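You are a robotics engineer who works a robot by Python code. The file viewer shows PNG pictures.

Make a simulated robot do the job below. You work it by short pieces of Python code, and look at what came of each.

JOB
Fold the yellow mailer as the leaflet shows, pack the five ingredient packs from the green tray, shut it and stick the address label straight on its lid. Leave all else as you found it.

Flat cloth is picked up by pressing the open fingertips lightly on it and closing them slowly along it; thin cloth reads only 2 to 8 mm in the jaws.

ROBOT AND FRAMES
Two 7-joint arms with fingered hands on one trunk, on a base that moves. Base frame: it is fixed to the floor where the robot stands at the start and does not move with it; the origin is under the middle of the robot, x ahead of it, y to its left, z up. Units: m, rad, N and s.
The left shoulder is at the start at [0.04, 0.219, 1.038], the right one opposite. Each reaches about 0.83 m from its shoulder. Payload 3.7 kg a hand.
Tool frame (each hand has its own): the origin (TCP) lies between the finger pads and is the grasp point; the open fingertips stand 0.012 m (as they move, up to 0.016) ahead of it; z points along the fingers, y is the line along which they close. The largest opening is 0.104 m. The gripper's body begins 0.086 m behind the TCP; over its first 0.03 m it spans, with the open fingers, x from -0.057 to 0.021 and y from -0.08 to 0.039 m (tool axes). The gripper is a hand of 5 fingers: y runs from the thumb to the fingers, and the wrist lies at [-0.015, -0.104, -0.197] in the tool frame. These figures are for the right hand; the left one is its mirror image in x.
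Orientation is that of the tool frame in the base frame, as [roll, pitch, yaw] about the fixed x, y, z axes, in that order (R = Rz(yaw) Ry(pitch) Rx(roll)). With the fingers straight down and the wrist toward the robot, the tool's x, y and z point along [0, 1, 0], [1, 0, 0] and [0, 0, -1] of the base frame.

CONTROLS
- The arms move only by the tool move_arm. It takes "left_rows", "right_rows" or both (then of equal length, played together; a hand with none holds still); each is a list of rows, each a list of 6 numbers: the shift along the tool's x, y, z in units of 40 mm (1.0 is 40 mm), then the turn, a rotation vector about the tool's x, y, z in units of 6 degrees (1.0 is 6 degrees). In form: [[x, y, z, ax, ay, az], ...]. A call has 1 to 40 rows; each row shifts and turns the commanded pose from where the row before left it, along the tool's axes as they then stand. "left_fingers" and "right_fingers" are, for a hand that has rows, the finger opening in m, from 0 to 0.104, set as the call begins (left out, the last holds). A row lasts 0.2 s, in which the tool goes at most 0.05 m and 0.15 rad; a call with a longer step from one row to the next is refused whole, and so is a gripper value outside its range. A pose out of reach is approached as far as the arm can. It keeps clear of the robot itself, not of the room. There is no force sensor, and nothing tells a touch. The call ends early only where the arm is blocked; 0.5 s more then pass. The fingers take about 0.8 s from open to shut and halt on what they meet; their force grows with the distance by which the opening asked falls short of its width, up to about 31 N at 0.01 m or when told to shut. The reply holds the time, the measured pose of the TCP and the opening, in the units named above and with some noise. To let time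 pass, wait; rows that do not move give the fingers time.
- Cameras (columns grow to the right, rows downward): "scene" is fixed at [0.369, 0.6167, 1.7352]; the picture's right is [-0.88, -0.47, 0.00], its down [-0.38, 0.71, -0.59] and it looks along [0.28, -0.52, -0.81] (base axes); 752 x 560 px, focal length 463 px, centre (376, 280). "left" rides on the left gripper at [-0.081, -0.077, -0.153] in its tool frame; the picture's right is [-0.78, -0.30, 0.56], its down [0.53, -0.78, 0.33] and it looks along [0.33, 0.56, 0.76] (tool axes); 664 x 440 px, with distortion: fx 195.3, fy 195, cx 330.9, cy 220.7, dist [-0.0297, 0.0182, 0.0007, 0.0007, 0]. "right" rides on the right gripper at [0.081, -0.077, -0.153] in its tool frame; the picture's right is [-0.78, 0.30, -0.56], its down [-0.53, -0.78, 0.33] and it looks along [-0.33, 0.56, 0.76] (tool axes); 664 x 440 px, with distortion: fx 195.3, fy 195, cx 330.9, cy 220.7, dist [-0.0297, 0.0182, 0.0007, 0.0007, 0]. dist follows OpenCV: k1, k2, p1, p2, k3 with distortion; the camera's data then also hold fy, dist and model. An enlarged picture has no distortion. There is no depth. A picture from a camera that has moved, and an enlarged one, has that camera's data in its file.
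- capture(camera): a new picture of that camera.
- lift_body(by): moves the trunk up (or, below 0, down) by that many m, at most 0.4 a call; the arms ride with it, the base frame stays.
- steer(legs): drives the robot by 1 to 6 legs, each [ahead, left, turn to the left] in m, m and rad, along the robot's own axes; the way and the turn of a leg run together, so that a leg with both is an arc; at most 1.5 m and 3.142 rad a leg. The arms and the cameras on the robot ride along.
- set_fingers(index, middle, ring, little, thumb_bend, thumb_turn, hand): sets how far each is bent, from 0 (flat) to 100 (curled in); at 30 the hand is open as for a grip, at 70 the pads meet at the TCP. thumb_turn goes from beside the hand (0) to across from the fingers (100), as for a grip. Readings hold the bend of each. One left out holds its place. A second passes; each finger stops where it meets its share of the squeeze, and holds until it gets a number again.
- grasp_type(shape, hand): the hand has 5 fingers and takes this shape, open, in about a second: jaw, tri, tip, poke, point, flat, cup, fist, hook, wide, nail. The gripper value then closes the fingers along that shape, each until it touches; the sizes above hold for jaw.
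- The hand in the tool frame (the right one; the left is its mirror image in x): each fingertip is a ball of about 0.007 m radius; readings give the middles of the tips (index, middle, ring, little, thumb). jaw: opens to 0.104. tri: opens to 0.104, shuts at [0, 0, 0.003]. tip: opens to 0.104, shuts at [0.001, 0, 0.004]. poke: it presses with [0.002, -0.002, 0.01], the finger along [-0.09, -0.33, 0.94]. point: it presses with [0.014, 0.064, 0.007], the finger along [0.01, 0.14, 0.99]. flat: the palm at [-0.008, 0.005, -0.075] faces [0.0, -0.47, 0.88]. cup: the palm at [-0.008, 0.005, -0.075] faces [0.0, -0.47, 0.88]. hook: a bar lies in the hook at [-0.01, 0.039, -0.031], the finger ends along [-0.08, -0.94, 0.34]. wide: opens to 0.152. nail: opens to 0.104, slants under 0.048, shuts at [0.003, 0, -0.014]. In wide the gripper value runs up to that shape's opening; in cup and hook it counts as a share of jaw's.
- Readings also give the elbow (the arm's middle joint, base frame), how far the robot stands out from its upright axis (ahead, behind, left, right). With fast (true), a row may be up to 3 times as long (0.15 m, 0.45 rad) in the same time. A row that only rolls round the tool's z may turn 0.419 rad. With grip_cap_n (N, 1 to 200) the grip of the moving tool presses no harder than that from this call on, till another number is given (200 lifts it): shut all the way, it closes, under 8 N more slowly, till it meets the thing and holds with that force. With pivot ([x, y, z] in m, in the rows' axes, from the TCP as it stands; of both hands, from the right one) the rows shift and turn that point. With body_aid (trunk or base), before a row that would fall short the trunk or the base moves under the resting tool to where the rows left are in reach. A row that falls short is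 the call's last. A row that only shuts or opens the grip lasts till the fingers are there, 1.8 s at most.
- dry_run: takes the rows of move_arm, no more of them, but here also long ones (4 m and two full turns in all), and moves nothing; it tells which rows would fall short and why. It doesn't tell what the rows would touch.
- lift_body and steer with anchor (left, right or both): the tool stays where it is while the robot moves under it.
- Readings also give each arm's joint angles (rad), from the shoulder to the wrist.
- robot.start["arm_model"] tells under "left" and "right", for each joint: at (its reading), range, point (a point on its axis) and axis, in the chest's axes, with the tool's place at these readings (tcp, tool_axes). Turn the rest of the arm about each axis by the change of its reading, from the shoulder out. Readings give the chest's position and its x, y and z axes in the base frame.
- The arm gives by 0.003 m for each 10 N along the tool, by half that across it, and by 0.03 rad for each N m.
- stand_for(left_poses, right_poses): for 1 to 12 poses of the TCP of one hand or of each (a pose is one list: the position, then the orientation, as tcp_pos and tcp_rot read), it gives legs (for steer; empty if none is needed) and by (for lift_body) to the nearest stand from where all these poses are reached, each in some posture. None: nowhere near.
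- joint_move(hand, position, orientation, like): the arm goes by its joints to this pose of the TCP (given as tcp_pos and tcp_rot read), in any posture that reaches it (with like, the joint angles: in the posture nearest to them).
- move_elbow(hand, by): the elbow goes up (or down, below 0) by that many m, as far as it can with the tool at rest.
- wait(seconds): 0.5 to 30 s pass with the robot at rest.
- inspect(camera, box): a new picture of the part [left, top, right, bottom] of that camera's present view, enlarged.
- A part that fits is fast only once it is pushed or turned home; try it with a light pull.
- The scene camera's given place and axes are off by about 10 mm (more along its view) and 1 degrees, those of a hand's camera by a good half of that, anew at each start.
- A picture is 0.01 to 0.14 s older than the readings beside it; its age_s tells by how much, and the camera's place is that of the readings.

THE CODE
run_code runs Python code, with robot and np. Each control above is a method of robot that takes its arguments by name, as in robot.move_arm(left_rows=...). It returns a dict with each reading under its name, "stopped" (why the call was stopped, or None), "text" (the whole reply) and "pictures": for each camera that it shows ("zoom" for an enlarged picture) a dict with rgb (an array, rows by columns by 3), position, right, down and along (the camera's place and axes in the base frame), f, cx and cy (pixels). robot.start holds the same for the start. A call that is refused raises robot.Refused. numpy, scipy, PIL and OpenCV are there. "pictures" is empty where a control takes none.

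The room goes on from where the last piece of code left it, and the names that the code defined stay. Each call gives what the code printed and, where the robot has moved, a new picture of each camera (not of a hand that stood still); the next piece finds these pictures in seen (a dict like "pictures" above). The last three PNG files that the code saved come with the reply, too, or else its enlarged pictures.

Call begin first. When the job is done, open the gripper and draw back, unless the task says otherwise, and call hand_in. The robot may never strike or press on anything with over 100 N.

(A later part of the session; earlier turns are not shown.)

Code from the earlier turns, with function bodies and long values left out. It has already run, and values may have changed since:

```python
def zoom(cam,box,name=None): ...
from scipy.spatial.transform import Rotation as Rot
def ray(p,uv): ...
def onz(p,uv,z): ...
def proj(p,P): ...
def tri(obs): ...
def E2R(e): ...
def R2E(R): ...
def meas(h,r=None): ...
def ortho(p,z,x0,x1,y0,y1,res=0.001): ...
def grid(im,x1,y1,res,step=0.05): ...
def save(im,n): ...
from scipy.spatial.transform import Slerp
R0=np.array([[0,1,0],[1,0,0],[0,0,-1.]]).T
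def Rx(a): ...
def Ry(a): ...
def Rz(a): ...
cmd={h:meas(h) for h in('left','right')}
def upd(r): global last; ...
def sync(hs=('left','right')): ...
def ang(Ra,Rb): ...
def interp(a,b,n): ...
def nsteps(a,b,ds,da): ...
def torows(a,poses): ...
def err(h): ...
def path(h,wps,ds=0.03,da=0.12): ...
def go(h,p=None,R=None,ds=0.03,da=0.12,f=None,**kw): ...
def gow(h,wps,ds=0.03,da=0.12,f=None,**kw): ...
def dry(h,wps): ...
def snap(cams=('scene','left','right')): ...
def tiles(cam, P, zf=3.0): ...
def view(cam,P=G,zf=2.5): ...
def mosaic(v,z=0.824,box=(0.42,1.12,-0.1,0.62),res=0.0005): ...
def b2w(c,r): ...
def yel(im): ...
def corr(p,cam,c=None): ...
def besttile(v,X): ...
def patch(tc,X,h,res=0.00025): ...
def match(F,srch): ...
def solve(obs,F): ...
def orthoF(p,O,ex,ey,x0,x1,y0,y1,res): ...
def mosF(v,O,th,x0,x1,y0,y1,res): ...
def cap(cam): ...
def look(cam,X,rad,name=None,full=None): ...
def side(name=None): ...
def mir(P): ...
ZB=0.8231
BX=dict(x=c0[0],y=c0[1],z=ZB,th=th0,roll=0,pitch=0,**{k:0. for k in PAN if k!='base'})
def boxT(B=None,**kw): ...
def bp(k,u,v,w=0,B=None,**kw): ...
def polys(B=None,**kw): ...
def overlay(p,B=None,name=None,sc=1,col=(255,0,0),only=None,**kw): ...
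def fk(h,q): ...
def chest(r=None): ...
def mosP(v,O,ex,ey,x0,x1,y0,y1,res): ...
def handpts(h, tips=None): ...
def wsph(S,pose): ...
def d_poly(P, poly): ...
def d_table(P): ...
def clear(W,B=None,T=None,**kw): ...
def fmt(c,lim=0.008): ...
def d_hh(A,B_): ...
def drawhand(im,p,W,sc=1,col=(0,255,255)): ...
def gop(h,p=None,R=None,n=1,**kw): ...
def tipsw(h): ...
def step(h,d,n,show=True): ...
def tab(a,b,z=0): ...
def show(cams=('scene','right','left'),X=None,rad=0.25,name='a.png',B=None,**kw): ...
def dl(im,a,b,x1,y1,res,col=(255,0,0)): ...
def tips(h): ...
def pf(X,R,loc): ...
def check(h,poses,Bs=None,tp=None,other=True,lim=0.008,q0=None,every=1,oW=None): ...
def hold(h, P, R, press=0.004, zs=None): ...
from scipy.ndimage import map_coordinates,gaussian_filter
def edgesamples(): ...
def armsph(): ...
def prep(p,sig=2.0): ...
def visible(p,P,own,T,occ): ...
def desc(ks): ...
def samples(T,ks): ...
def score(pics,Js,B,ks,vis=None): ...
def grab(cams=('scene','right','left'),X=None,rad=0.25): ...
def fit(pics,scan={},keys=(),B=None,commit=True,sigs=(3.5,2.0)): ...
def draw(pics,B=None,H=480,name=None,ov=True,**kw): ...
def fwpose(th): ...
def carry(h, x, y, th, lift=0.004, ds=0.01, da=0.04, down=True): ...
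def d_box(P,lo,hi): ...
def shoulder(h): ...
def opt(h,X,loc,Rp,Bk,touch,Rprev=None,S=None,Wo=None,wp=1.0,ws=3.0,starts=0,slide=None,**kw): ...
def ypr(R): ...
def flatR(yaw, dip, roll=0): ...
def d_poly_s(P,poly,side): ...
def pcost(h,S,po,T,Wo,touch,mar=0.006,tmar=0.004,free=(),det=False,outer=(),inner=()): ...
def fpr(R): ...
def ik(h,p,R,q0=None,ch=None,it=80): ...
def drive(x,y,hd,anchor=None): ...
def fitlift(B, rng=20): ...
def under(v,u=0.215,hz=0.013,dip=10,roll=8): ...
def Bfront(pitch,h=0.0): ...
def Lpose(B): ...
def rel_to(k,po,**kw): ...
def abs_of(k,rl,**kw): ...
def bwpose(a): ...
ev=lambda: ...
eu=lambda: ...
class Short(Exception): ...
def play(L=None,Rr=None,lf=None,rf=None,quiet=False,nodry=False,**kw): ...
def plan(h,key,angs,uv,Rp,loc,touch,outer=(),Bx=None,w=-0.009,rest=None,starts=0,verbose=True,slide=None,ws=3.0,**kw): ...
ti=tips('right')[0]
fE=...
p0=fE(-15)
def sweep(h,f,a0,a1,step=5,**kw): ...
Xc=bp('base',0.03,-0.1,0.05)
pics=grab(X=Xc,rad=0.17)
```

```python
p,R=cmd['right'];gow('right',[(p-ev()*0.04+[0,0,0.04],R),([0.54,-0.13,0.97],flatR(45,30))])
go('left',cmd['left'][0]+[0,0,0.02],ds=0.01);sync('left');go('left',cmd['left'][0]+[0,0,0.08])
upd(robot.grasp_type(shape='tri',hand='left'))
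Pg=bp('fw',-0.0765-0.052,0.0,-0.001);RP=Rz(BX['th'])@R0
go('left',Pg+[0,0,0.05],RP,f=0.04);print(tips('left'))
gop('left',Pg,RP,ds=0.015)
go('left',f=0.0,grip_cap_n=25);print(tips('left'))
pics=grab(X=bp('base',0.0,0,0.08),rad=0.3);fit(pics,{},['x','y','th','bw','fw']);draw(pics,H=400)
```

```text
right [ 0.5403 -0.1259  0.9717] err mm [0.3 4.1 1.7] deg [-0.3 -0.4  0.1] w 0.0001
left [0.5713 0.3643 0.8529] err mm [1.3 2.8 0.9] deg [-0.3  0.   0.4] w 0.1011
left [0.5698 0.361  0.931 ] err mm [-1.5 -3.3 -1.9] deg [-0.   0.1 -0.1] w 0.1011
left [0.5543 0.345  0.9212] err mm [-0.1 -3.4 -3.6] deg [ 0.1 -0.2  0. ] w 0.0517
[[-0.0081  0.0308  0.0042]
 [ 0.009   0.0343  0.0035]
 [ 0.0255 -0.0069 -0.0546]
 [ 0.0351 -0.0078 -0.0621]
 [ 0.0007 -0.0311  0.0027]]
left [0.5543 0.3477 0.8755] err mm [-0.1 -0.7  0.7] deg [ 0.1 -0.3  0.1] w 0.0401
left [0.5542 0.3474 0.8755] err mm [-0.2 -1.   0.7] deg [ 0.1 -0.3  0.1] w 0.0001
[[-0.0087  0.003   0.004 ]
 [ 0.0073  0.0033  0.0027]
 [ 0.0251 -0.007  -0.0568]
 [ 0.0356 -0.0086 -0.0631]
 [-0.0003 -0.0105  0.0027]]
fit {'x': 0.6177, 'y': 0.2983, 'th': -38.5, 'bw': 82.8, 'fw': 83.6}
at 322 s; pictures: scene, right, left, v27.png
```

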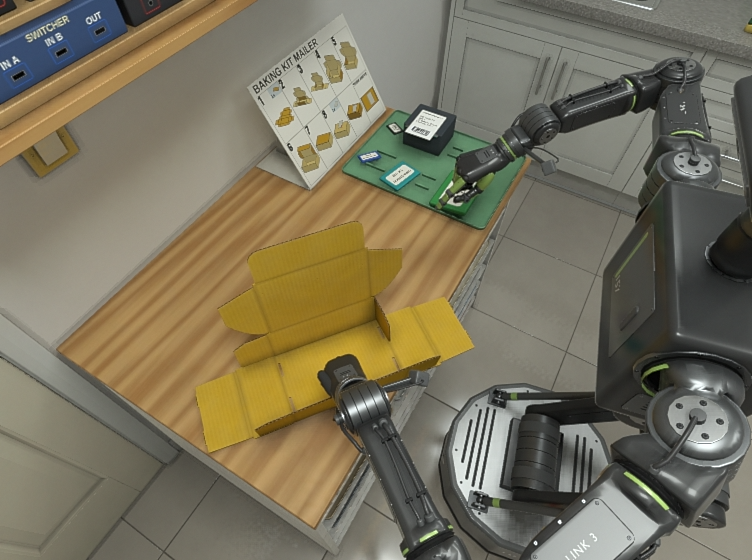

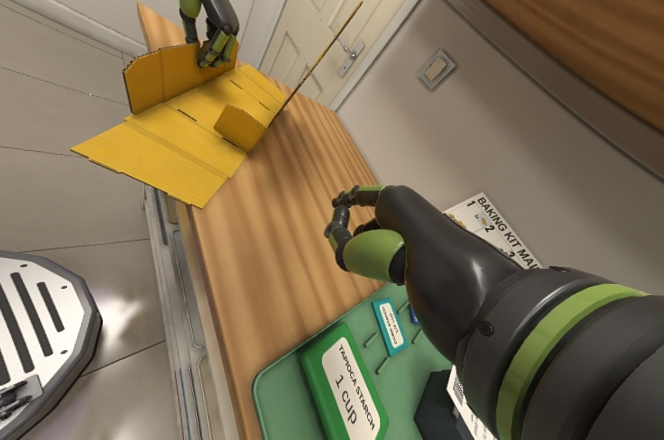

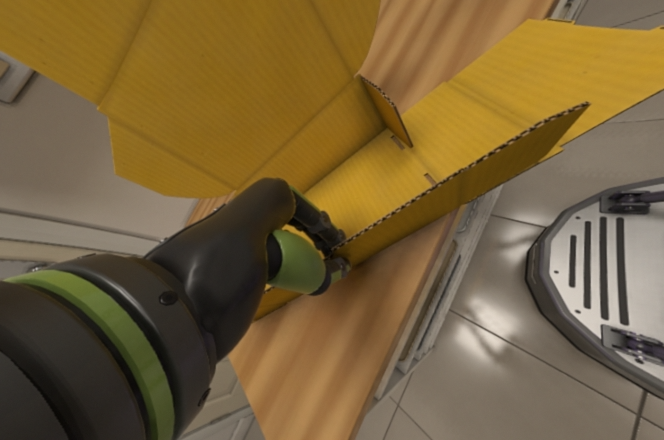

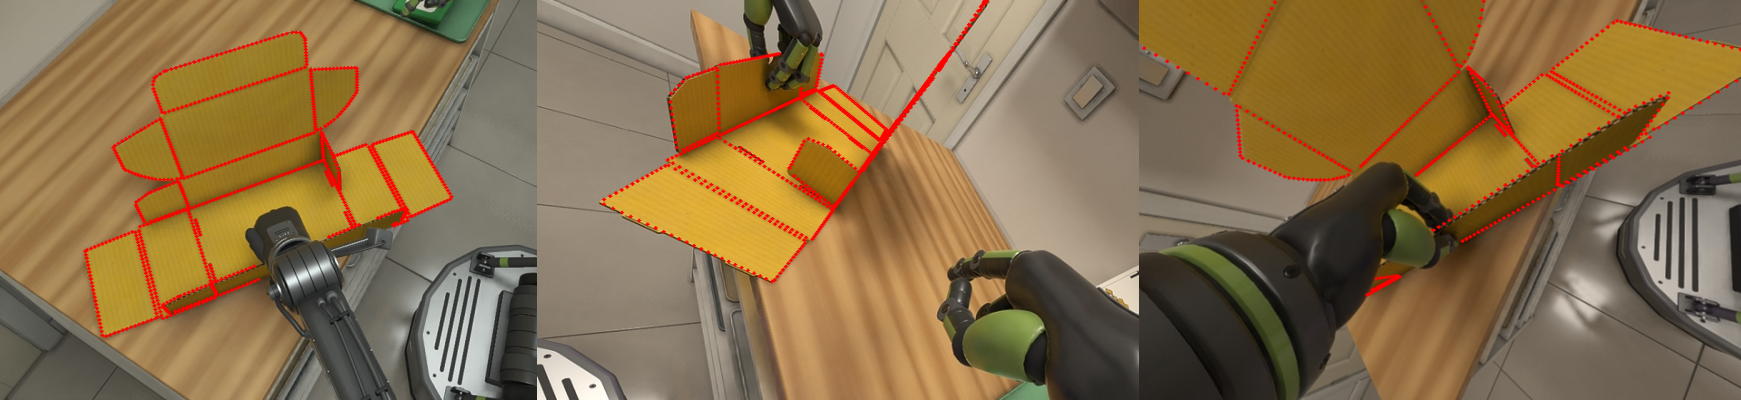

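```python
drive(0.05,0.2,-1.7,'both')
tg=tab(0.055,-0.33);print(tg)
carry('left',tg[0]+0.03,tg[1],-1.7,lift=0.008,down=False)
upd(robot.wait(seconds=1))
def fitpinch(h,pics,B,loc,rng=20):
    best=None;Js=[prep(p,4) for p in pics];g=meas(h)[0]
    for th in np.arange(B['th']-rng,B['th']+rng,1.0):
        Bq={**B,'th':th};d=g-bp(*loc,B=Bq);Bq['x']+=d[0];Bq['y']+=d[1]
        s=score(pics,Js,Bq,desc(['x']))[0]
        if best is None or s>best[0]: best=(s,Bq)
    return fit(pics,{},['x','y','z','th','pitch','fw','bw'],B=best[1],commit=False)
pics=grab(X=bp('base',0.0,0,0.08),rad=0.3)
B=fitpinch('left',pics,{**BX,'z':ZB+0.004,'pitch':3},('fw',-0.1285,0,-0.001));draw(pics,B,H=400)
```

```text
robot [0.0507, 0.202, -0.025]
left (array([-0.0021,  0.002 ,  0.0007]), array([-0.066 ,  0.0089,  0.1858]))
right (array([0.0022, 0.0068, 0.001 ]), array([-0.1112, -0.1319,  0.3327]))
[0.5447 0.2455 0.    ]
left [0.4919 0.2481 0.8848] err mm [-2.1  0.4  2. ] deg [-0.2  0.2  0.2] w 0.0001
fit {'x': 0.5639, 'y': 0.2497, 'z': 0.8258, 'th': -0.6, 'pitch': 3.4, 'fw': 88.0, 'bw': 83.2}
at 333 s; pictures: scene, left, v28.png
```

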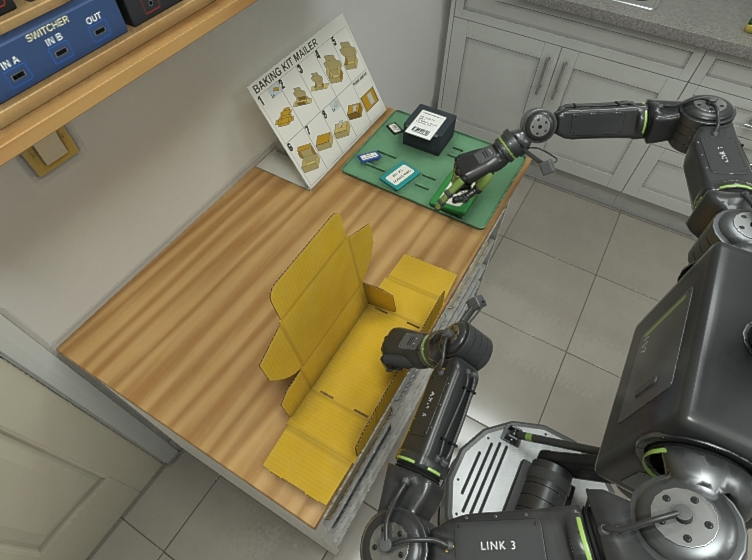

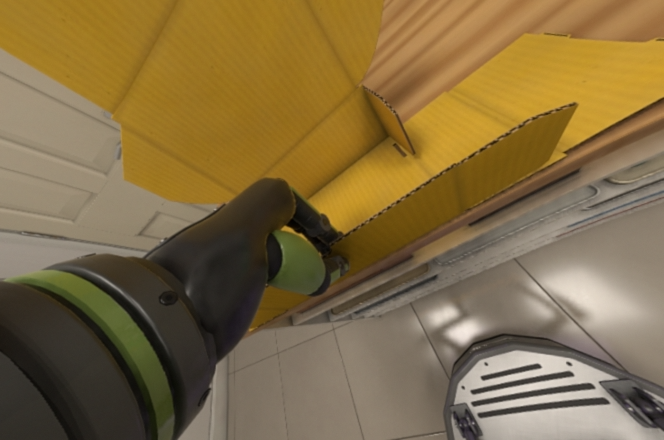

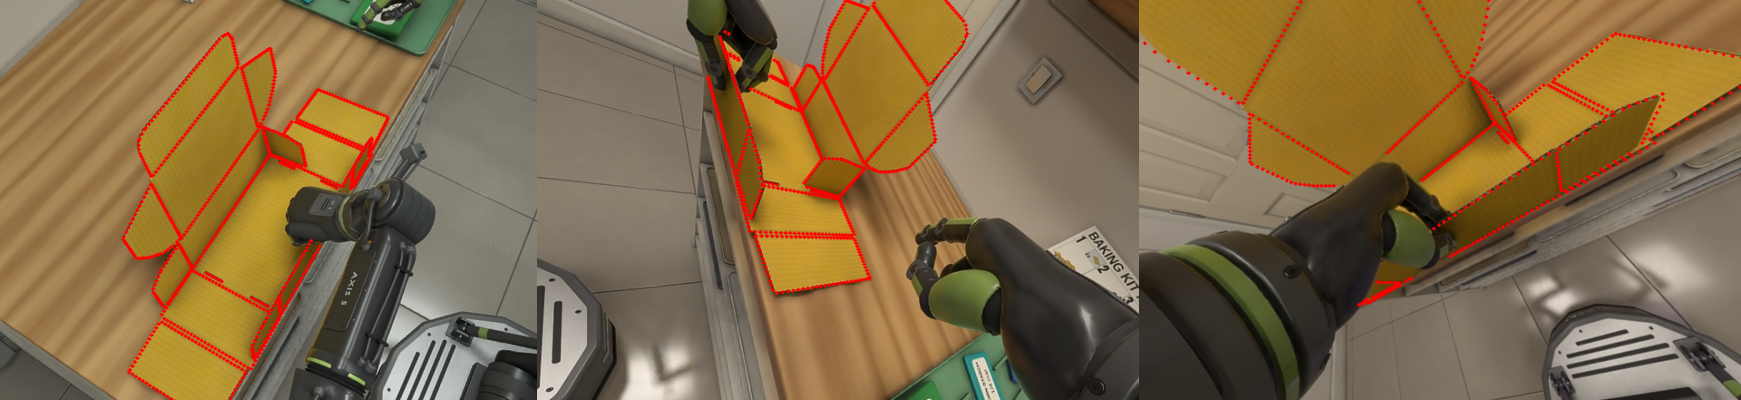

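```python
BX.update(x=B['x'],y=B['y'],th=B['th'],bw=B['bw'])
carry('left',0.546,0.248,-2.0,lift=0.0,down=False)
go('left',cmd['left'][0]+[0,0,-0.008],ds=0.004)
go('left',f=0.035,grip_cap_n=200)
go('left',cmd['left'][0]+[0,0,0.06],ds=0.02);sync('left')
go('left',cmd['left'][0]+[0,0,0.03])
upd(robot.grasp_type(shape='jaw',hand='left'))
pics=grab(X=bp('base',0.0,0,0.08),rad=0.3);fit(pics,{'fw':(78,95),'bw':(76,92)},['x','y','th','ebr','lid']);draw(pics,H=400)
SL=handpts('left')
for yw in(-80,-90):
  for u in(0,0.005,0.01):
    R=Rz(BX['th']+yw)@R0;X=bp('base',u,0.03,0.0107);print(yw,u,fmt(clear(wsph(SL,(X,R)),fw=121),0.02),ik('left',X,R)[1:3])
```

```text
left [0.4744 0.2484 0.8851] err mm [-1.7  0.7  2.3] deg [-0.2 -0.   0. ] w 0.0001
left [0.474  0.2498 0.8755] err mm [-2.1  2.1  0.7] deg [-0.1 -0.   0.1] w 0.0001
left [0.4741 0.2499 0.8757] err mm [-2.   2.2  0.9] deg [-0.1  0.1  0.1] w 0.0354
left [0.4753 0.2501 0.9336] err mm [-0.8  2.4 -1.2] deg [-0.1 -0.   0.1] w 0.0354
left [0.4734 0.2479 0.9651] err mm [-1.9 -2.2  1.5] deg [ 0.1  0.1 -0. ] w 0.0354
fit {'x': 0.5463, 'y': 0.2514, 'th': 0.5, 'ebr': 90.8, 'lid': -0.3, 'fw': 76.7, 'bw': 83.7}
-80 0 base:-0.6(1) fw:11.1(14) table:1.7(1) (np.float64(0.00028674967582715855), np.float64(0.9967985897816203))
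-80 0.005 base:-0.6(1) fw:16.0(14) bw:17.1(3) table:1.7(1) (np.float64(3.620384392710794e-06), np.float64(1.0217612835699112))
-80 0.01 base:-0.6(1) bw:12.1(3) table:1.7(1) (np.float64(3.505057135685391e-06), np.float64(1.046469481878612))
-90 0 base:-0.6(1) fw:15.7(10) table:1.7(1) (np.float64(0.00018073064403896022), np.float64(1.0341132949939487))
-90 0.005 base:-0.6(1) table:1.7(1) (np.float64(0.00022862178761354275), np.float64(1.0225294678016663))
-90 0.01 base:-0.6(1) bw:19.1(3) table:1.7(1) (np.float64(0.0002576828189303234), np.float64(1.0105727080723945))
at 342 s; pictures: scene, left, v29.png
```

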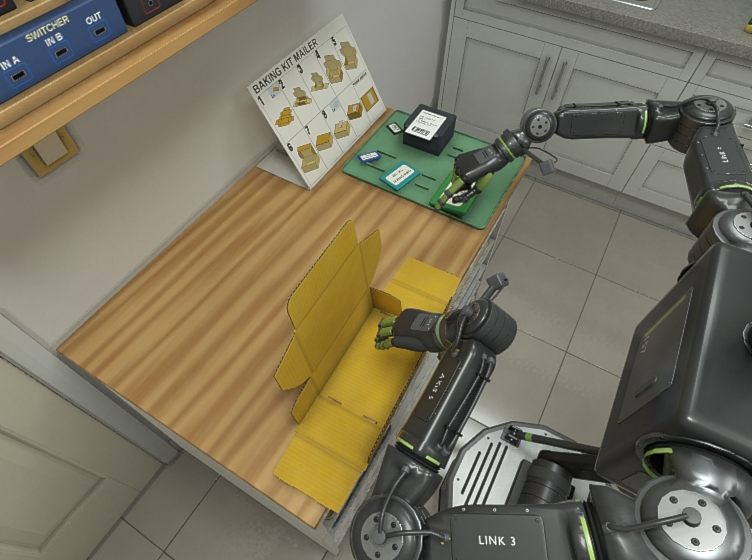

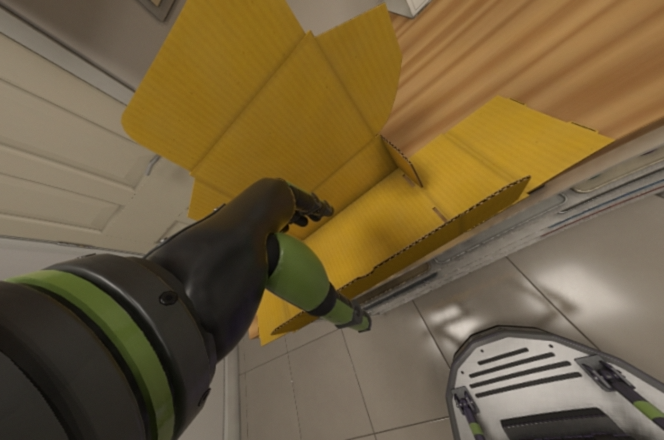

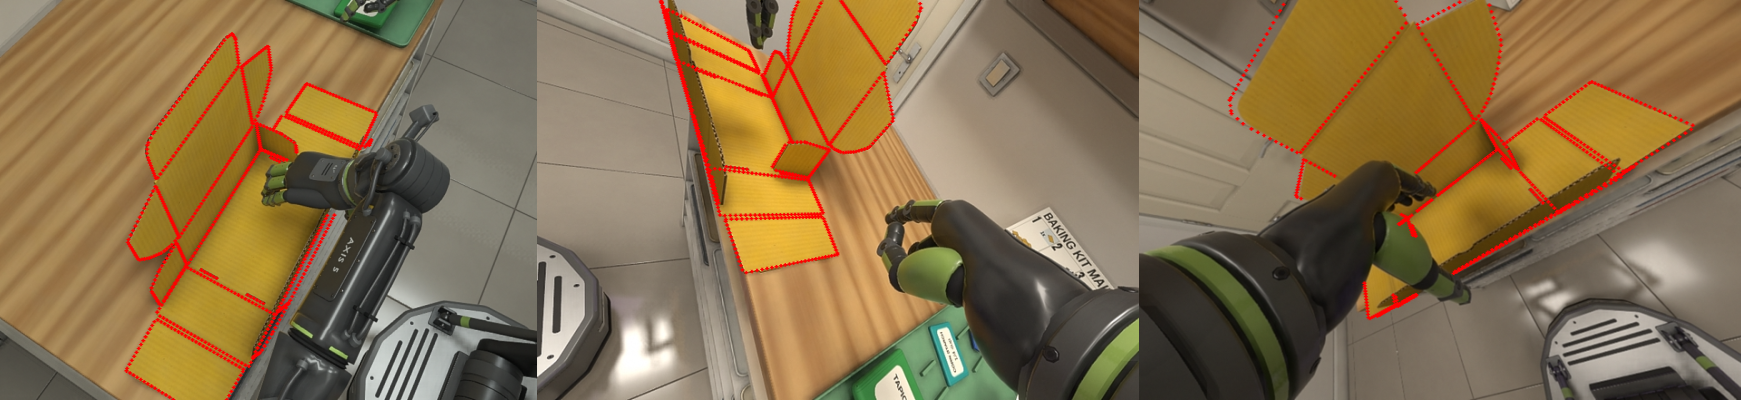

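```python
def score(pics,Js,B,ks,vis=None):
    T=boxT(B);P,D,w,own=samples(T,ks);tot=0;V=[]
    for j,(p,J) in enumerate(zip(pics,Js)):
        v=vis[j] if vis is not None else visible(p,P,own,T,p.get('occ'))&((P-p['position'])@p['along']>0.03)
        V.append(v)
        if not v.any(): continue
        uv=proj(p,P[v]);t=proj(p,P[v]+D[v]*0.001)-uv;t/=np.linalg.norm(t,axis=1)[:,None]+1e-9;nx,ny=-t[:,1],t[:,0]
        a,b,c_,y=[map_coordinates(J[i],[uv[:,1],uv[:,0]],order=1) for i in range(4)]
        s=(a*nx*nx+c_*ny*ny+2*b*nx*ny)-0.2*(a*ny*ny+c_*nx*nx-2*b*nx*ny)
        tot+=(w[v]*s*y).sum()
    return tot,V
_prep=prep
def prep(p,sig=2.0):
    J=_prep(p,sig);im=p['rgb'].astype(np.float32)+1
    y=((im[...,2]/im[...,0]<0.33)&(im[...,1]/im[...,0]>0.55)&(im[...,1]<im[...,0])&(im[...,0]>30)).astype(np.float32)
    y=np.clip(gaussian_filter(y,4)*4,0,1)
    return np.concatenate([J,y[None]])
fit(pics,{'fw':(75,95),'bw':(76,92)},['x','y','th','ebr','lid'])
RI=Rz(BX['th']-88)@R0;X=bp('base',0.004,0.03,0)
gow('left',[(bp('base',-0.04,0.03,0.14),Rz(-45)@R0),(X+[0,0,0.12],RI)])
go('left',X+[0,0,0.035],ds=0.02)
hold('left',X,RI,press=0.004)
pics=grab(X=bp('base',0.0,0,0.08),rad=0.3);fit(pics,{'fw':(78,95),'bw':(76,92)},['x','y','th','ebr','lid']);draw(pics,H=400)
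fW=plan('right','fw',[70,85,100,121],(-0.0765-0.06,-0.06),lambda a:flatR(40,np.interp(a,[70,120],[5,15]),0),ti,(['fw'],[0,10]),outer=['fw'],rest=85)
fE=plan('right','efr',[-15,0,30,60,90,120,140],(-0.0765-0.03,-0.174),lambda a:flatR(np.interp(a,[0,90,140],[50,70,85]),27,0),ti,(['efr'],[0,10]),outer=['efr'],rest=0,Bx=dict(fw=89))
```

```text
fit {'x': 0.5467, 'y': 0.2513, 'th': 0.6, 'ebr': 90.9, 'lid': -0.4, 'fw': 88.1, 'bw': 83.8}
left [0.5485 0.2786 0.9451] err mm [-1.8 -2.8  2. ] deg [-0.   0.3 -0.2] w 0.097
left [0.5488 0.2797 0.8593] err mm [-1.5 -1.7  1.2] deg [0.1 0.2 0. ] w 0.097
left hold err [-0.5  0.6  4.5] [-0.3 -0.1  0.1] tips z [831.6 830.7 835.3 853.5 832.3]
fit {'x': 0.547, 'y': 0.2513, 'th': 0.6, 'ebr': 90.1, 'lid': -1.4, 'fw': 87.9, 'bw': 84.6}
70 [39.  5.  0.] {}  ik 0.1 m 0.34
85 [39.  6. -0.] {} fw:-0.3(0) ik 0.0 m 0.35
100 [39.  7. -0.] {} fw:-0.1(0) ik 0.0 m 0.37
121 [39.  9. -0.] {} fw:0.2(0) ik 0.0 m 0.41
-15 [49. 27. -0.] {}  ik 0.0 m 0.36
0 [49. 27. -0.] {} efr:-0.3(0) ik 0.0 m 0.41
30 [51. 27. -0.] {} efr:-0.6(0) ik 0.0 m 0.52
60 [54. 27. -0.] {} efr:-0.7(0) ik 0.0 m 0.62
90 [58. 27. -0.] {} efr:-0.7(0) ik 0.0 m 0.69
120 [63. 27. -0.] {} efr:-0.5(0) ik 0.0 m 0.74
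140 [68. 27. -0.] {} efr:-0.4(0) ik 0.0 m 0.77
at 356 s; pictures: scene, left, v30.png
```

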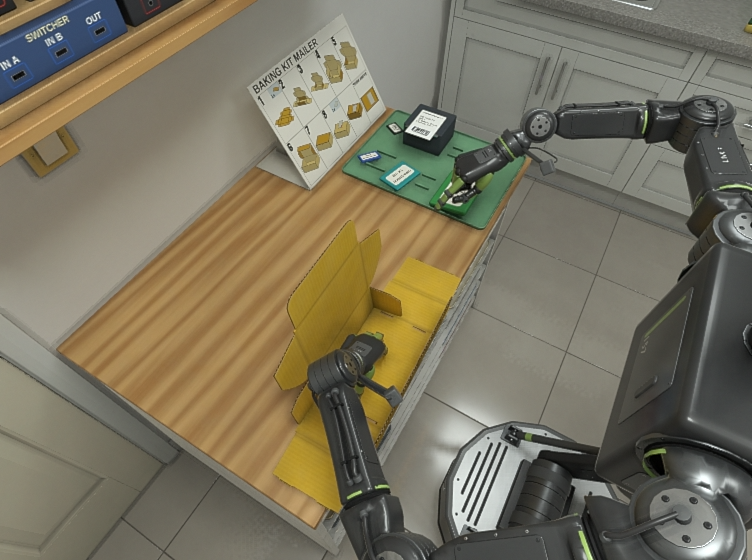

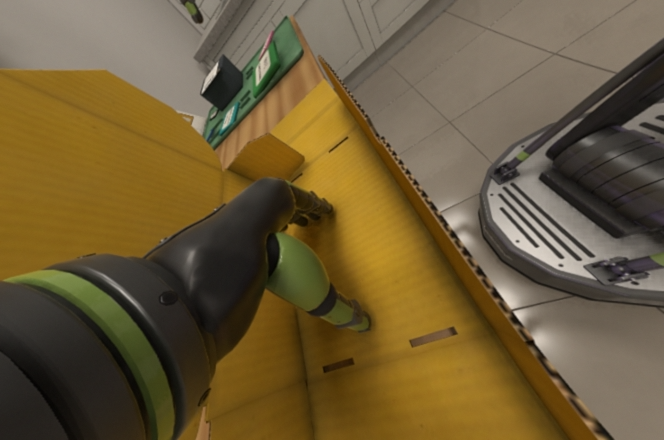

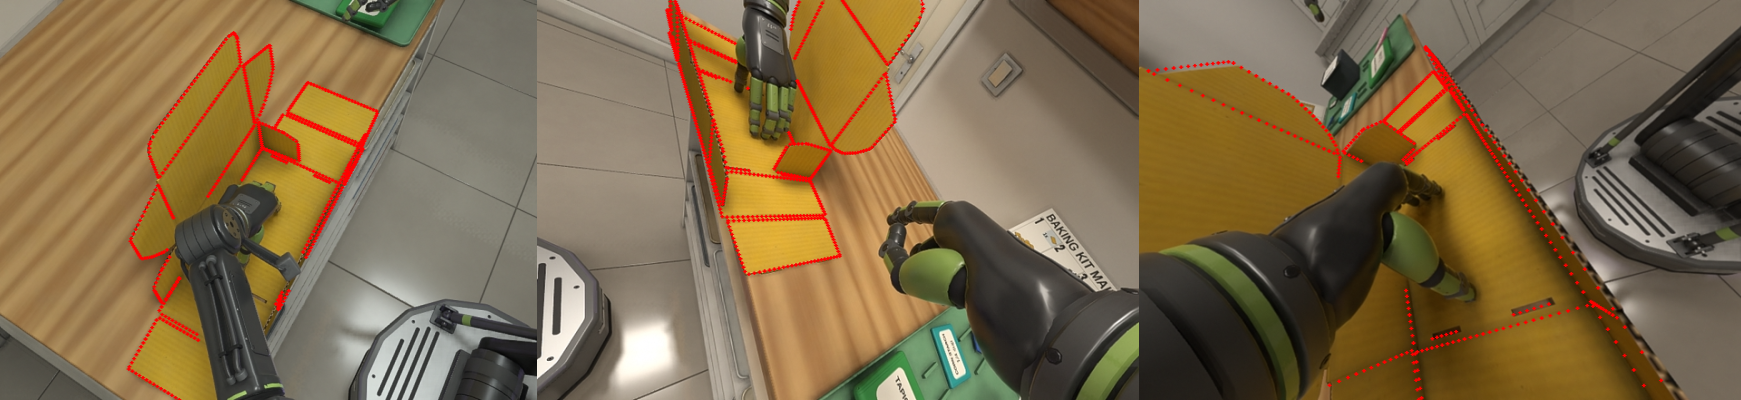

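```python
p0=fW(70)
w1=(np.array([0.42,-0.06,0.90]),flatR(48,22));w2=(p0[0]+[-0.01,-0.06,0.0],p0[1])
check('right',path('right',[w1,w2,p0]),lim=0.02,every=3)
gow('right',[w1,w2]);gop('right',*p0,ds=0.02)
sweep('right',fW,70,118,step=4)
BX['fw']=118
pics=grab(X=bp('base',-0.03,0,0.05),rad=0.22);fit(pics,{'fw':(105,130)},['efr']);draw(pics,H=400)
sweep('right',fW,118,72,step=5)
pics=grab(X=bp('base',-0.03,0,0.05),rad=0.22);fit(pics,{'fw':(80,100)},['x','y','th','efr']);draw(pics,H=400)
```

```text
0 {} [ 0.52  -0.118  0.958] ik 0.0 m 0.70  
3 {} [ 0.46  -0.083  0.923] ik 0.0 m 0.47  
6 {} [ 0.417 -0.035  0.889] ik 0.1 m 0.32  
9 {} [0.41  0.039 0.858] ik 0.0 m 0.28  
12 {} [0.408 0.108 0.837] ik 0.0 m 0.33  
14 {} [0.414 0.148 0.837] ik 0.0 m 0.34 fw:17.8(0) 
right [0.4072 0.0937 0.8365] err mm [ 2.9  5.5 -0.4] deg [-0.3 -0.1  0.3] w 0.0001
right [0.4137 0.1468 0.837 ] err mm [-0.6 -1.4  0.1] deg [ 0.2  0.1 -0.3] w 0.0001
right [0.4601 0.1471 0.8431] err mm [-1.5 -0.  -1. ] deg [ 0.4 -0.3  0.3] w 0.0961
fit {'efr': 3.5, 'fw': 115.9}
right [0.4146 0.1469 0.8398] err mm [-1.5 -1.3  1.8] deg [-0.1  0.  -0.2] w 0.0961
fit {'x': 0.5483, 'y': 0.2513, 'th': 1.3, 'efr': -0.8, 'fw': 91.1}
at 378 s; pictures: scene, right, v31.png, v32.png
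```

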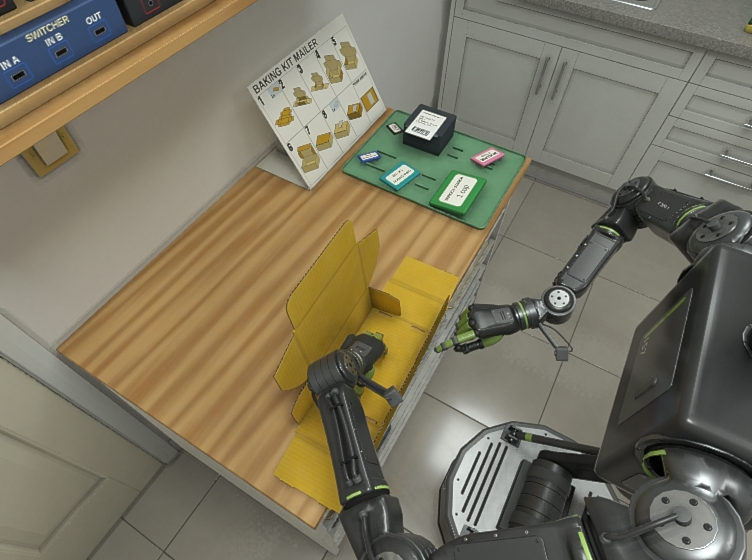

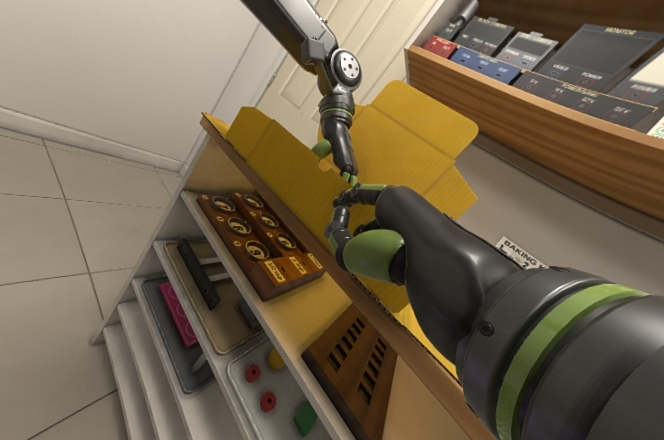

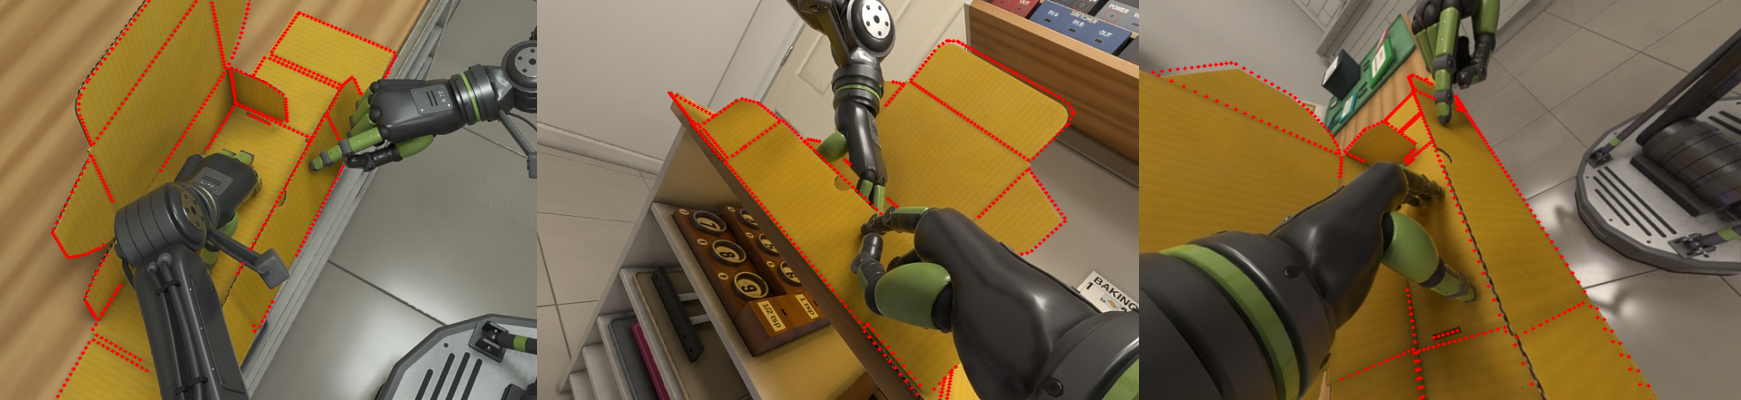

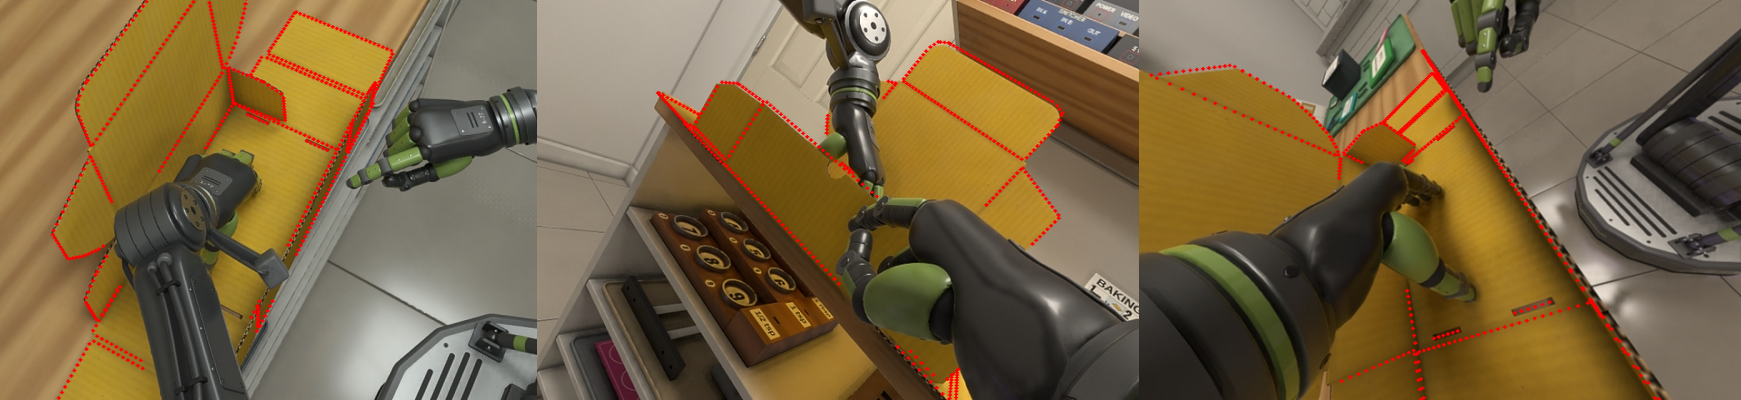

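```python
def earfold(h,key,f,a_from,a_to,back=55,cams=('scene','right','left')):
    sweep(h,f,a_from,a_to,quiet=True);BX[key]=a_to
    wall='fw' if key[1]=='f' else 'bw';s=1 if key[2]=='l' else -1;Xc=bp('base',-0.03 if wall=='fw' else 0.03,0.1*s,0.04)
    pics=grab(cams,X=Xc,rad=0.17);fit(pics,{key:(a_to-18,a_to+12)},[wall])
    sweep(h,f,a_to,back,step=7,quiet=True)
    pics=grab(cams,X=Xc,rad=0.17);fit(pics,{key:(back,110)},[wall]);fit(pics,{},['x','y','th',wall,key]);draw(pics,H=400)
fE=plan('right','efr',[-15,0,30,60,90,120,140],(-0.0765-0.03,-0.174),lambda a:flatR(np.interp(a,[0,90,140],[45,70,90]),27,0),ti,(['efr'],[0,10]),outer=['efr'],rest=0,ws=1.5,Bx=dict(fw=90))
p0=fE(-15);w2=(p0[0]+[-0.015,0,0.01],p0[1]);check('right',path('right',[w2,p0]),lim=0.012,every=2)
go('right',*w2);gop('right',*p0,ds=0.015)
earfold('right','efr',fE,-15,115)
```

```text
-15 [44. 27. -0.] {}  ik 0.2 m 0.05
0 [44. 27. -0.] {} efr:-0.6(0) ik 0.0 m 0.16
30 [47. 27. -0.] {} efr:-0.6(0) ik 0.0 m 0.16
60 [52. 27. -0.] {} efr:-0.4(0) ik 0.0 m 0.28
90 [59. 27. -0.] {} efr:-0.2(0) ik 0.1 m 0.60
120 [67. 27. -0.] {} efr:0.0(0) ik 0.0 m 0.83
140 [76. 27. -0.] {} efr:0.1(0) ik 0.0 m 0.84
0 {} [0.414 0.124 0.839] ik 0.0 m 0.30  
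2 {} [0.41  0.076 0.842] ik 0.0 m 0.25  
4 {} [0.405 0.027 0.845] ik 0.1 m 0.11  
5 {} [0.42  0.027 0.835] ik 0.0 m 0.16  
right [0.4055 0.0279 0.8473] err mm [0.1 0.7 2.7] deg [-0.1 -0.2 -0.3] w 0.0961
right [0.4199 0.0272 0.8355] err mm [-0.5  0.   0.9] deg [-0.1  0.1  0.3] w 0.0961
fit {'fw': 93.4, 'efr': 117.2}
fit {'fw': 93.1, 'efr': 89.6}
fit {'x': 0.5547, 'y': 0.2526, 'th': 3.5, 'fw': 88.0, 'efr': 91.6}
at 401 s; pictures: scene, right, v33.png
```

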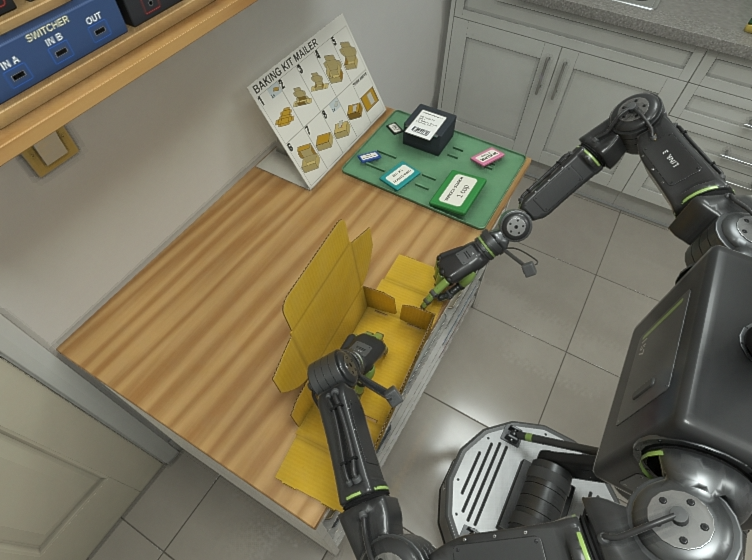

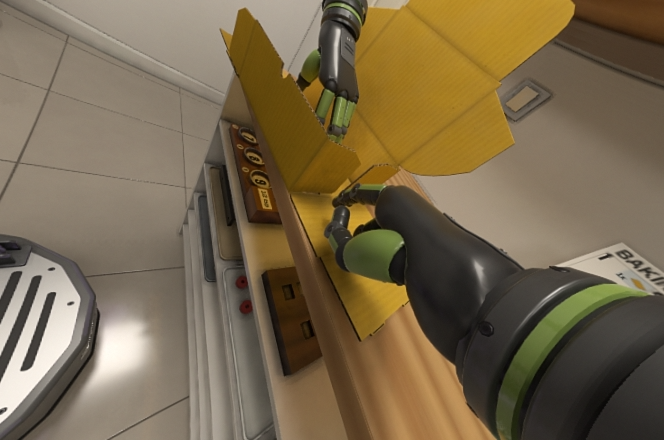

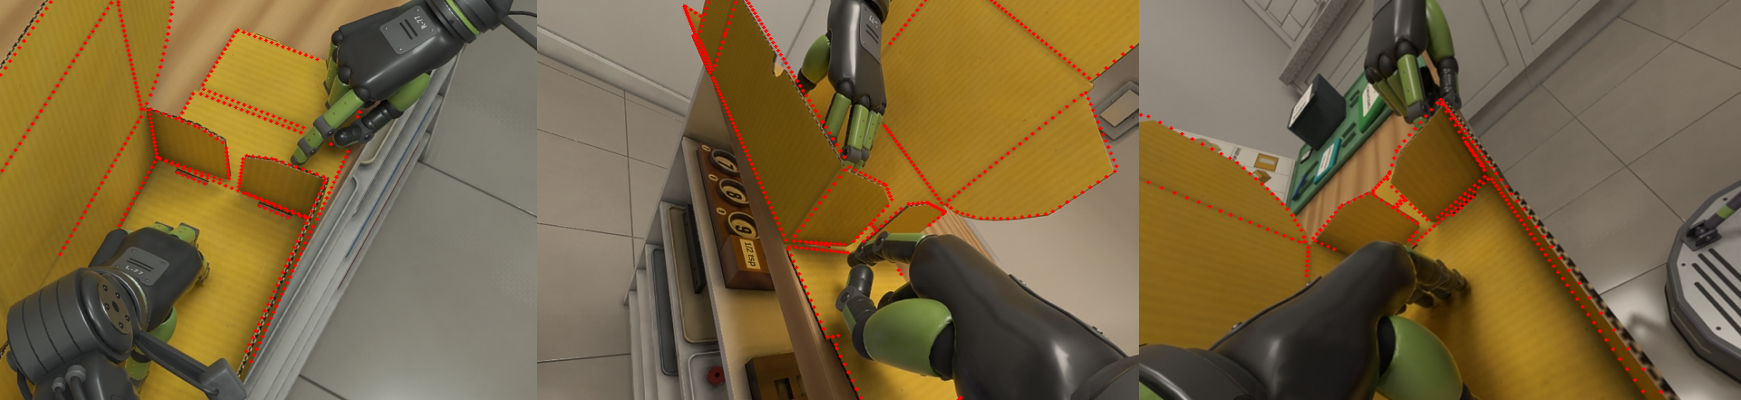

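```python
p,R=cmd['right'];go('right',p+[0,-0.04,0.06])
go('left',cmd['left'][0]+[0,0,0.02],ds=0.01);sync('left');go('left',cmd['left'][0]+[0,0,0.11])
gow('left',[([0.50,0.45,0.99],Rz(-70)@Ry(-10)@R0),([0.46,0.53,0.95],flatR(-55,30))])
upd(robot.grasp_type(shape='point',hand='left'));upd(robot.grasp_type(shape='jaw',hand='right'))
RI=Rz(BX['th']+88)@R0;X=bp('base',0.002,-0.025,0)
wp=[(np.array([0.5,0.05,0.98]),Rz(80)@Ry(-10)@R0),(X+[0,0,0.12],RI),(X+[0,0,0.035],RI)]
check('right',path('right',wp),lim=0.015,every=3)
```

```text
right [ 0.495  -0.0037  0.8931] err mm [ 3.7 -0.8 -1.5] deg [0.4 0.2 0. ] w 0.0961
left [0.5507 0.2826 0.8527] err mm [0.4 1.2 2.5] deg [ 0.  -0.1  0.1] w 0.0975
left [0.5516 0.2823 0.9615] err mm [ 0.9 -0.3 -1.2] deg [ 0.  -0.1 -0. ] w 0.0975
left [0.4613 0.5297 0.9508] err mm [ 1.3 -0.3  0.8] deg [-0.   0.  -0.2] w 0.0975
0 {} [0.493 0.008 0.912] ik 0.2 m 0.53  
3 {} [0.498 0.039 0.963] ik 0.0 m 0.66  
6 {} [0.517 0.101 0.969] ik 0.0 m 0.80  
9 {} [0.542 0.177 0.954] ik 0.0 m 0.91  
12 {} [0.558 0.228 0.915] ik 0.0 m 0.69  
14 {} [0.558 0.228 0.858] ik 0.0 m 0.67
at 415 s; pictures: scene, right, left
```

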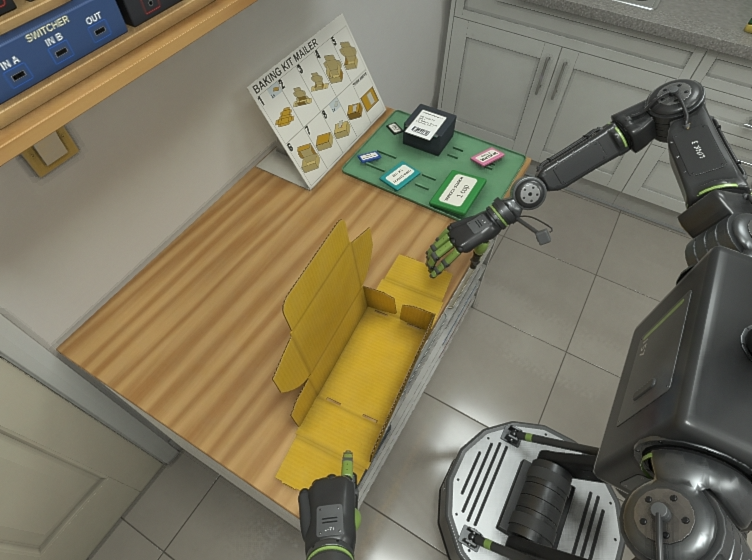

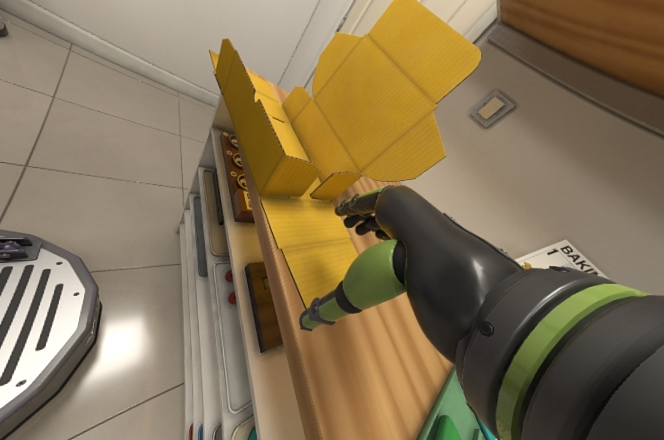

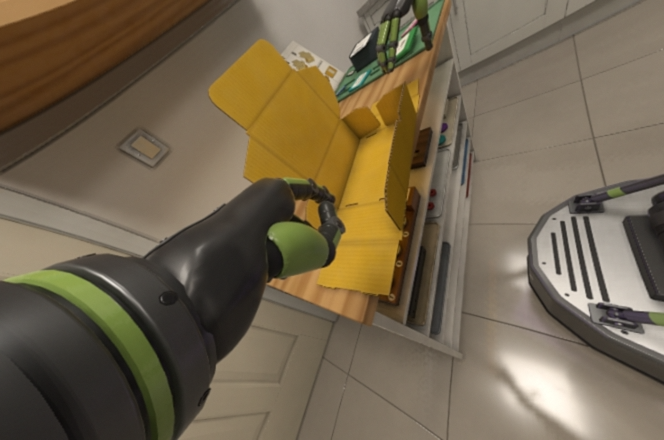

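```python
gow('right',wp);hold('right',X,RI,press=0.006)
pics=grab(X=bp('base',-0.0,0,0.06),rad=0.28);fit(pics,{},['x','y','th','fw','bw','efl','ebl'])
tl=tips('left')[0]
fE=plan('left','efl',[-15,0,30,60,90,120,140],(-0.0765-0.03,0.174),lambda a:flatR(BX['th']-np.interp(a,[0,90,140],[50,70,90]),27,0),tl,(['efl'],[0,10]),outer=['efl'],rest=0,ws=1.5)
p0=fE(-15);w2=(p0[0]+[-0.015,0.01,0.02],p0[1]);check('left',path('left',[w2,p0]),lim=0.012,every=2)
go('left',*w2);gop('left',*p0,ds=0.015)
earfold('left','efl',fE,-15,113)
```

```text
right [0.5585 0.2299 0.8549] err mm [ 0.3  2.2 -3.2] deg [0.  0.3 0.1] w 0.1019
right hold err [1.1 0.9 5.4] [ 0.8 -0.2  0. ] tips z [830.8 830.6 834.5 850.7 830.4]
fit {'x': 0.5544, 'y': 0.2515, 'th': 3.6, 'fw': 88.0, 'bw': 84.0, 'efl': -0.6, 'ebl': 0.2}
-15 [-50.  27.   0.] {}  ik 0.0 m 0.40
0 [-50.  27.   0.] {} efl:-0.0(0) ik 0.0 m 0.44
30 [-53.  27.   0.] {} efl:0.0(0) ik 0.0 m 0.56
60 [-57.  27.   0.] {} efl:0.0(0) ik 0.0 m 0.67
90 [-62.  27.   0.] {} efl:0.0(0) ik 0.0 m 0.74
120 [-70.  27.   0.] {} efl:-0.0(0) ik 0.0 m 0.82
140 [-78.  27.   0.] {} efl:-0.0(0) ik 0.0 m 0.89
0 {} [0.447 0.52  0.931] ik 0.0 m 0.52  
2 {} [0.422 0.499 0.892] ik 0.0 m 0.41  
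4 {} [0.397 0.478 0.854] ik 0.1 m 0.34  
5 {} [0.412 0.468 0.834] ik 0.1 m 0.40  
left [0.3969 0.4766 0.8544] err mm [-0.1 -1.2  0.2] deg [-0.2  0.   0.3] w 0.0
left [0.4116 0.4668 0.8341] err mm [-0.4 -1.  -0.1] deg [-0.   0.2  0. ] w 0.0
fit {'fw': 90.4, 'efl': 113.8}
fit {'fw': 89.5, 'efl': 79.4}
fit {'x': 0.5538, 'y': 0.251, 'th': 3.5, 'fw': 89.9, 'efl': 79.4}
at 436 s; pictures: scene, right, left, v34.png
```

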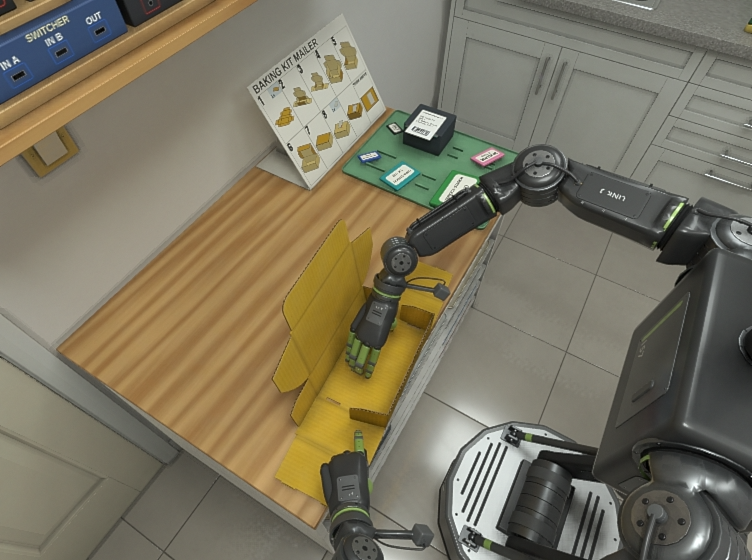

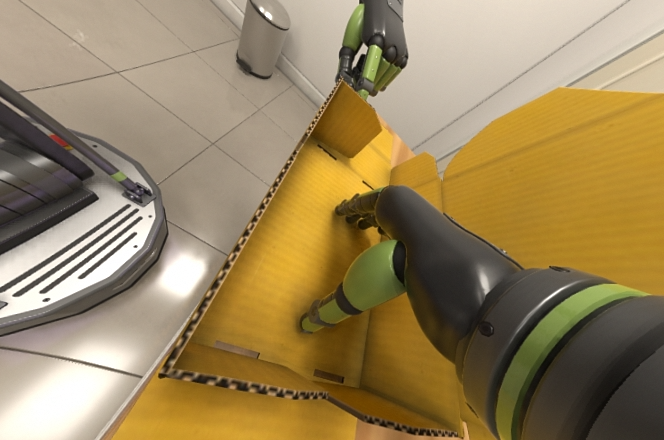

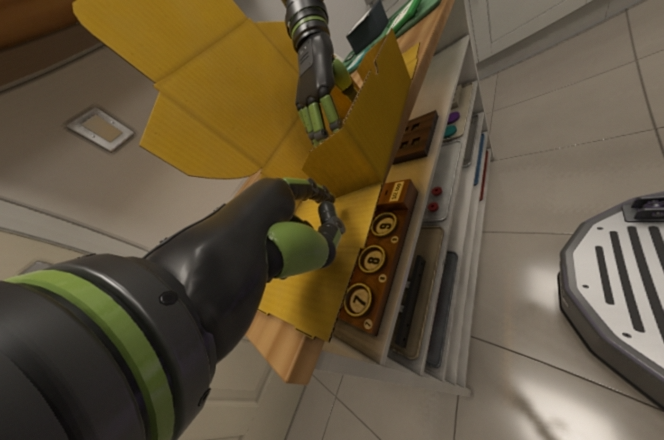

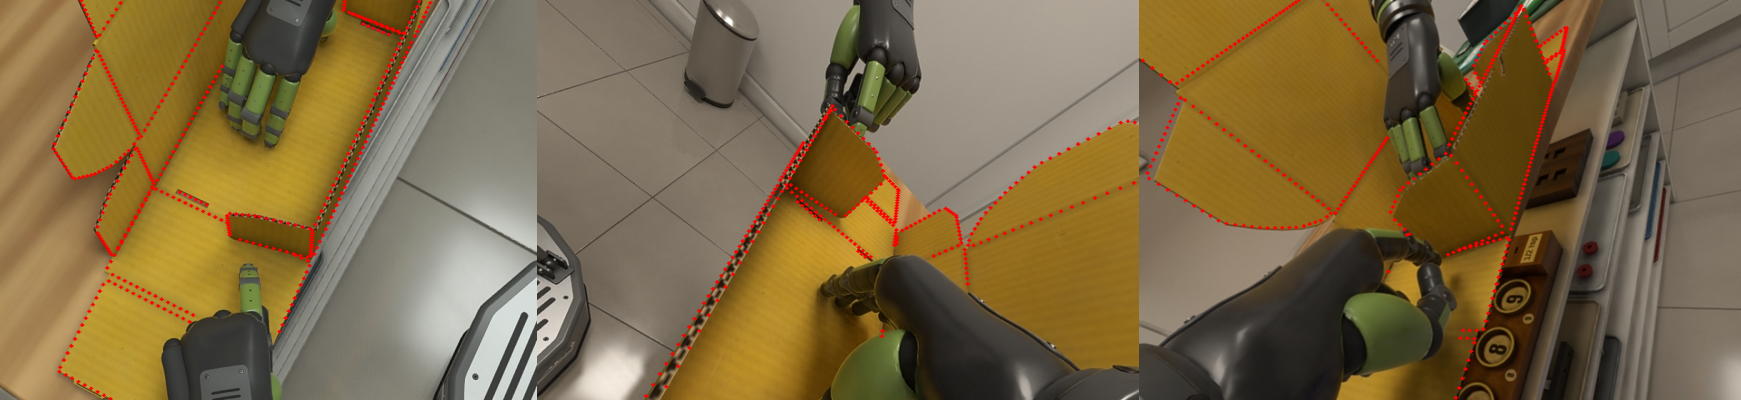

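```python
earfold('left','efl',fE,55,123.5,back=62)
p,R=cmd['left'];go('left',p+[0.02,0.07,0.06],flatR(-70,30))
go('right',cmd['right'][0]+[0,0,0.016],ds=0.01)
drive(0.12,0.37,-6,'both');sync()
hold('right',bp('base',0.002,-0.025,0),RI,press=0.006)
fE=plan('left','ebl',[-15,0,30,60,90,120,140],(0.0765+0.03,0.174),lambda a:flatR(BX['th']-np.interp(a,[0,90,140],[95,70,60]),30,0),tl,(['ebl'],[0,10]),outer=['ebl'],rest=0,Bx=dict(bw=86))
p0=fE(-15);w2=(p0[0]+[0.005,0.035,0.03],p0[1]);check('left',path('left',[w2,p0]),lim=0.012,every=2)
```

```text
fit {'fw': 89.3, 'efl': 122.4}
fit {'fw': 88.3, 'efl': 84.0}
fit {'x': 0.5542, 'y': 0.2511, 'th': 3.6, 'fw': 88.0, 'efl': 84.0}
left [0.509  0.5274 0.8943] err mm [ 0.1 -0.4 -1.1] deg [ 0.1 -0.  -0.3] w 0.0957
right [0.5581 0.2266 0.845 ] err mm [-0.1 -1.1  1.3] deg [-0.  -0.2  0.1] w 0.0967
robot [0.1228, 0.376, -0.103]
left (array([ 0.0015,  0.0002, -0.0001]), array([ 0.3006,  0.4745, -0.177 ]))
right (array([-0.0001, -0.0015,  0.002 ]), array([-0.1515,  0.1107, -0.14  ]))
right hold err [-0.3  1.5  3.8] [ 1.  -0.5  0.3] tips z [830.3 829.6 834.2 852.5 829.3]
-15 [-95.  30.   0.] {}  ik 0.0 m 0.84
0 [-95.  30.  -0.] {} ebl:-0.3(10) ik 0.0 m 0.88
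30 [-93.  30.  -0.] {} ebl:-0.2(0) ik 0.0 m 0.93
60 [-90.  30.  -0.] {} ebl:-0.2(0) ik 0.0 m 0.88
90 [-85.  30.  -0.] {} ebl:-0.2(0) ik 0.0 m 0.75
120 [-79.  30.  -0.] {} ebl:-0.1(0) ik 0.0 m 0.70
140 [-73.  29.   0.] {} ebl:-0.1(0) ik 0.0 m 0.67
0 {} [0.536 0.527 0.89 ] ik 0.0 m 0.50  
2 {} [0.588 0.525 0.881] ik 0.0 m 0.78  
4 {} [0.64  0.523 0.871] ik 0.0 m 0.88 ebl:7.9(0) 
6 {} [0.663 0.505 0.851] ik 0.0 m 0.78  
7 {} [0.661 0.487 0.836] ik 0.0 m 0.80 ebl:11.7(10)
at 452 s; pictures: scene, left, v35.png
```

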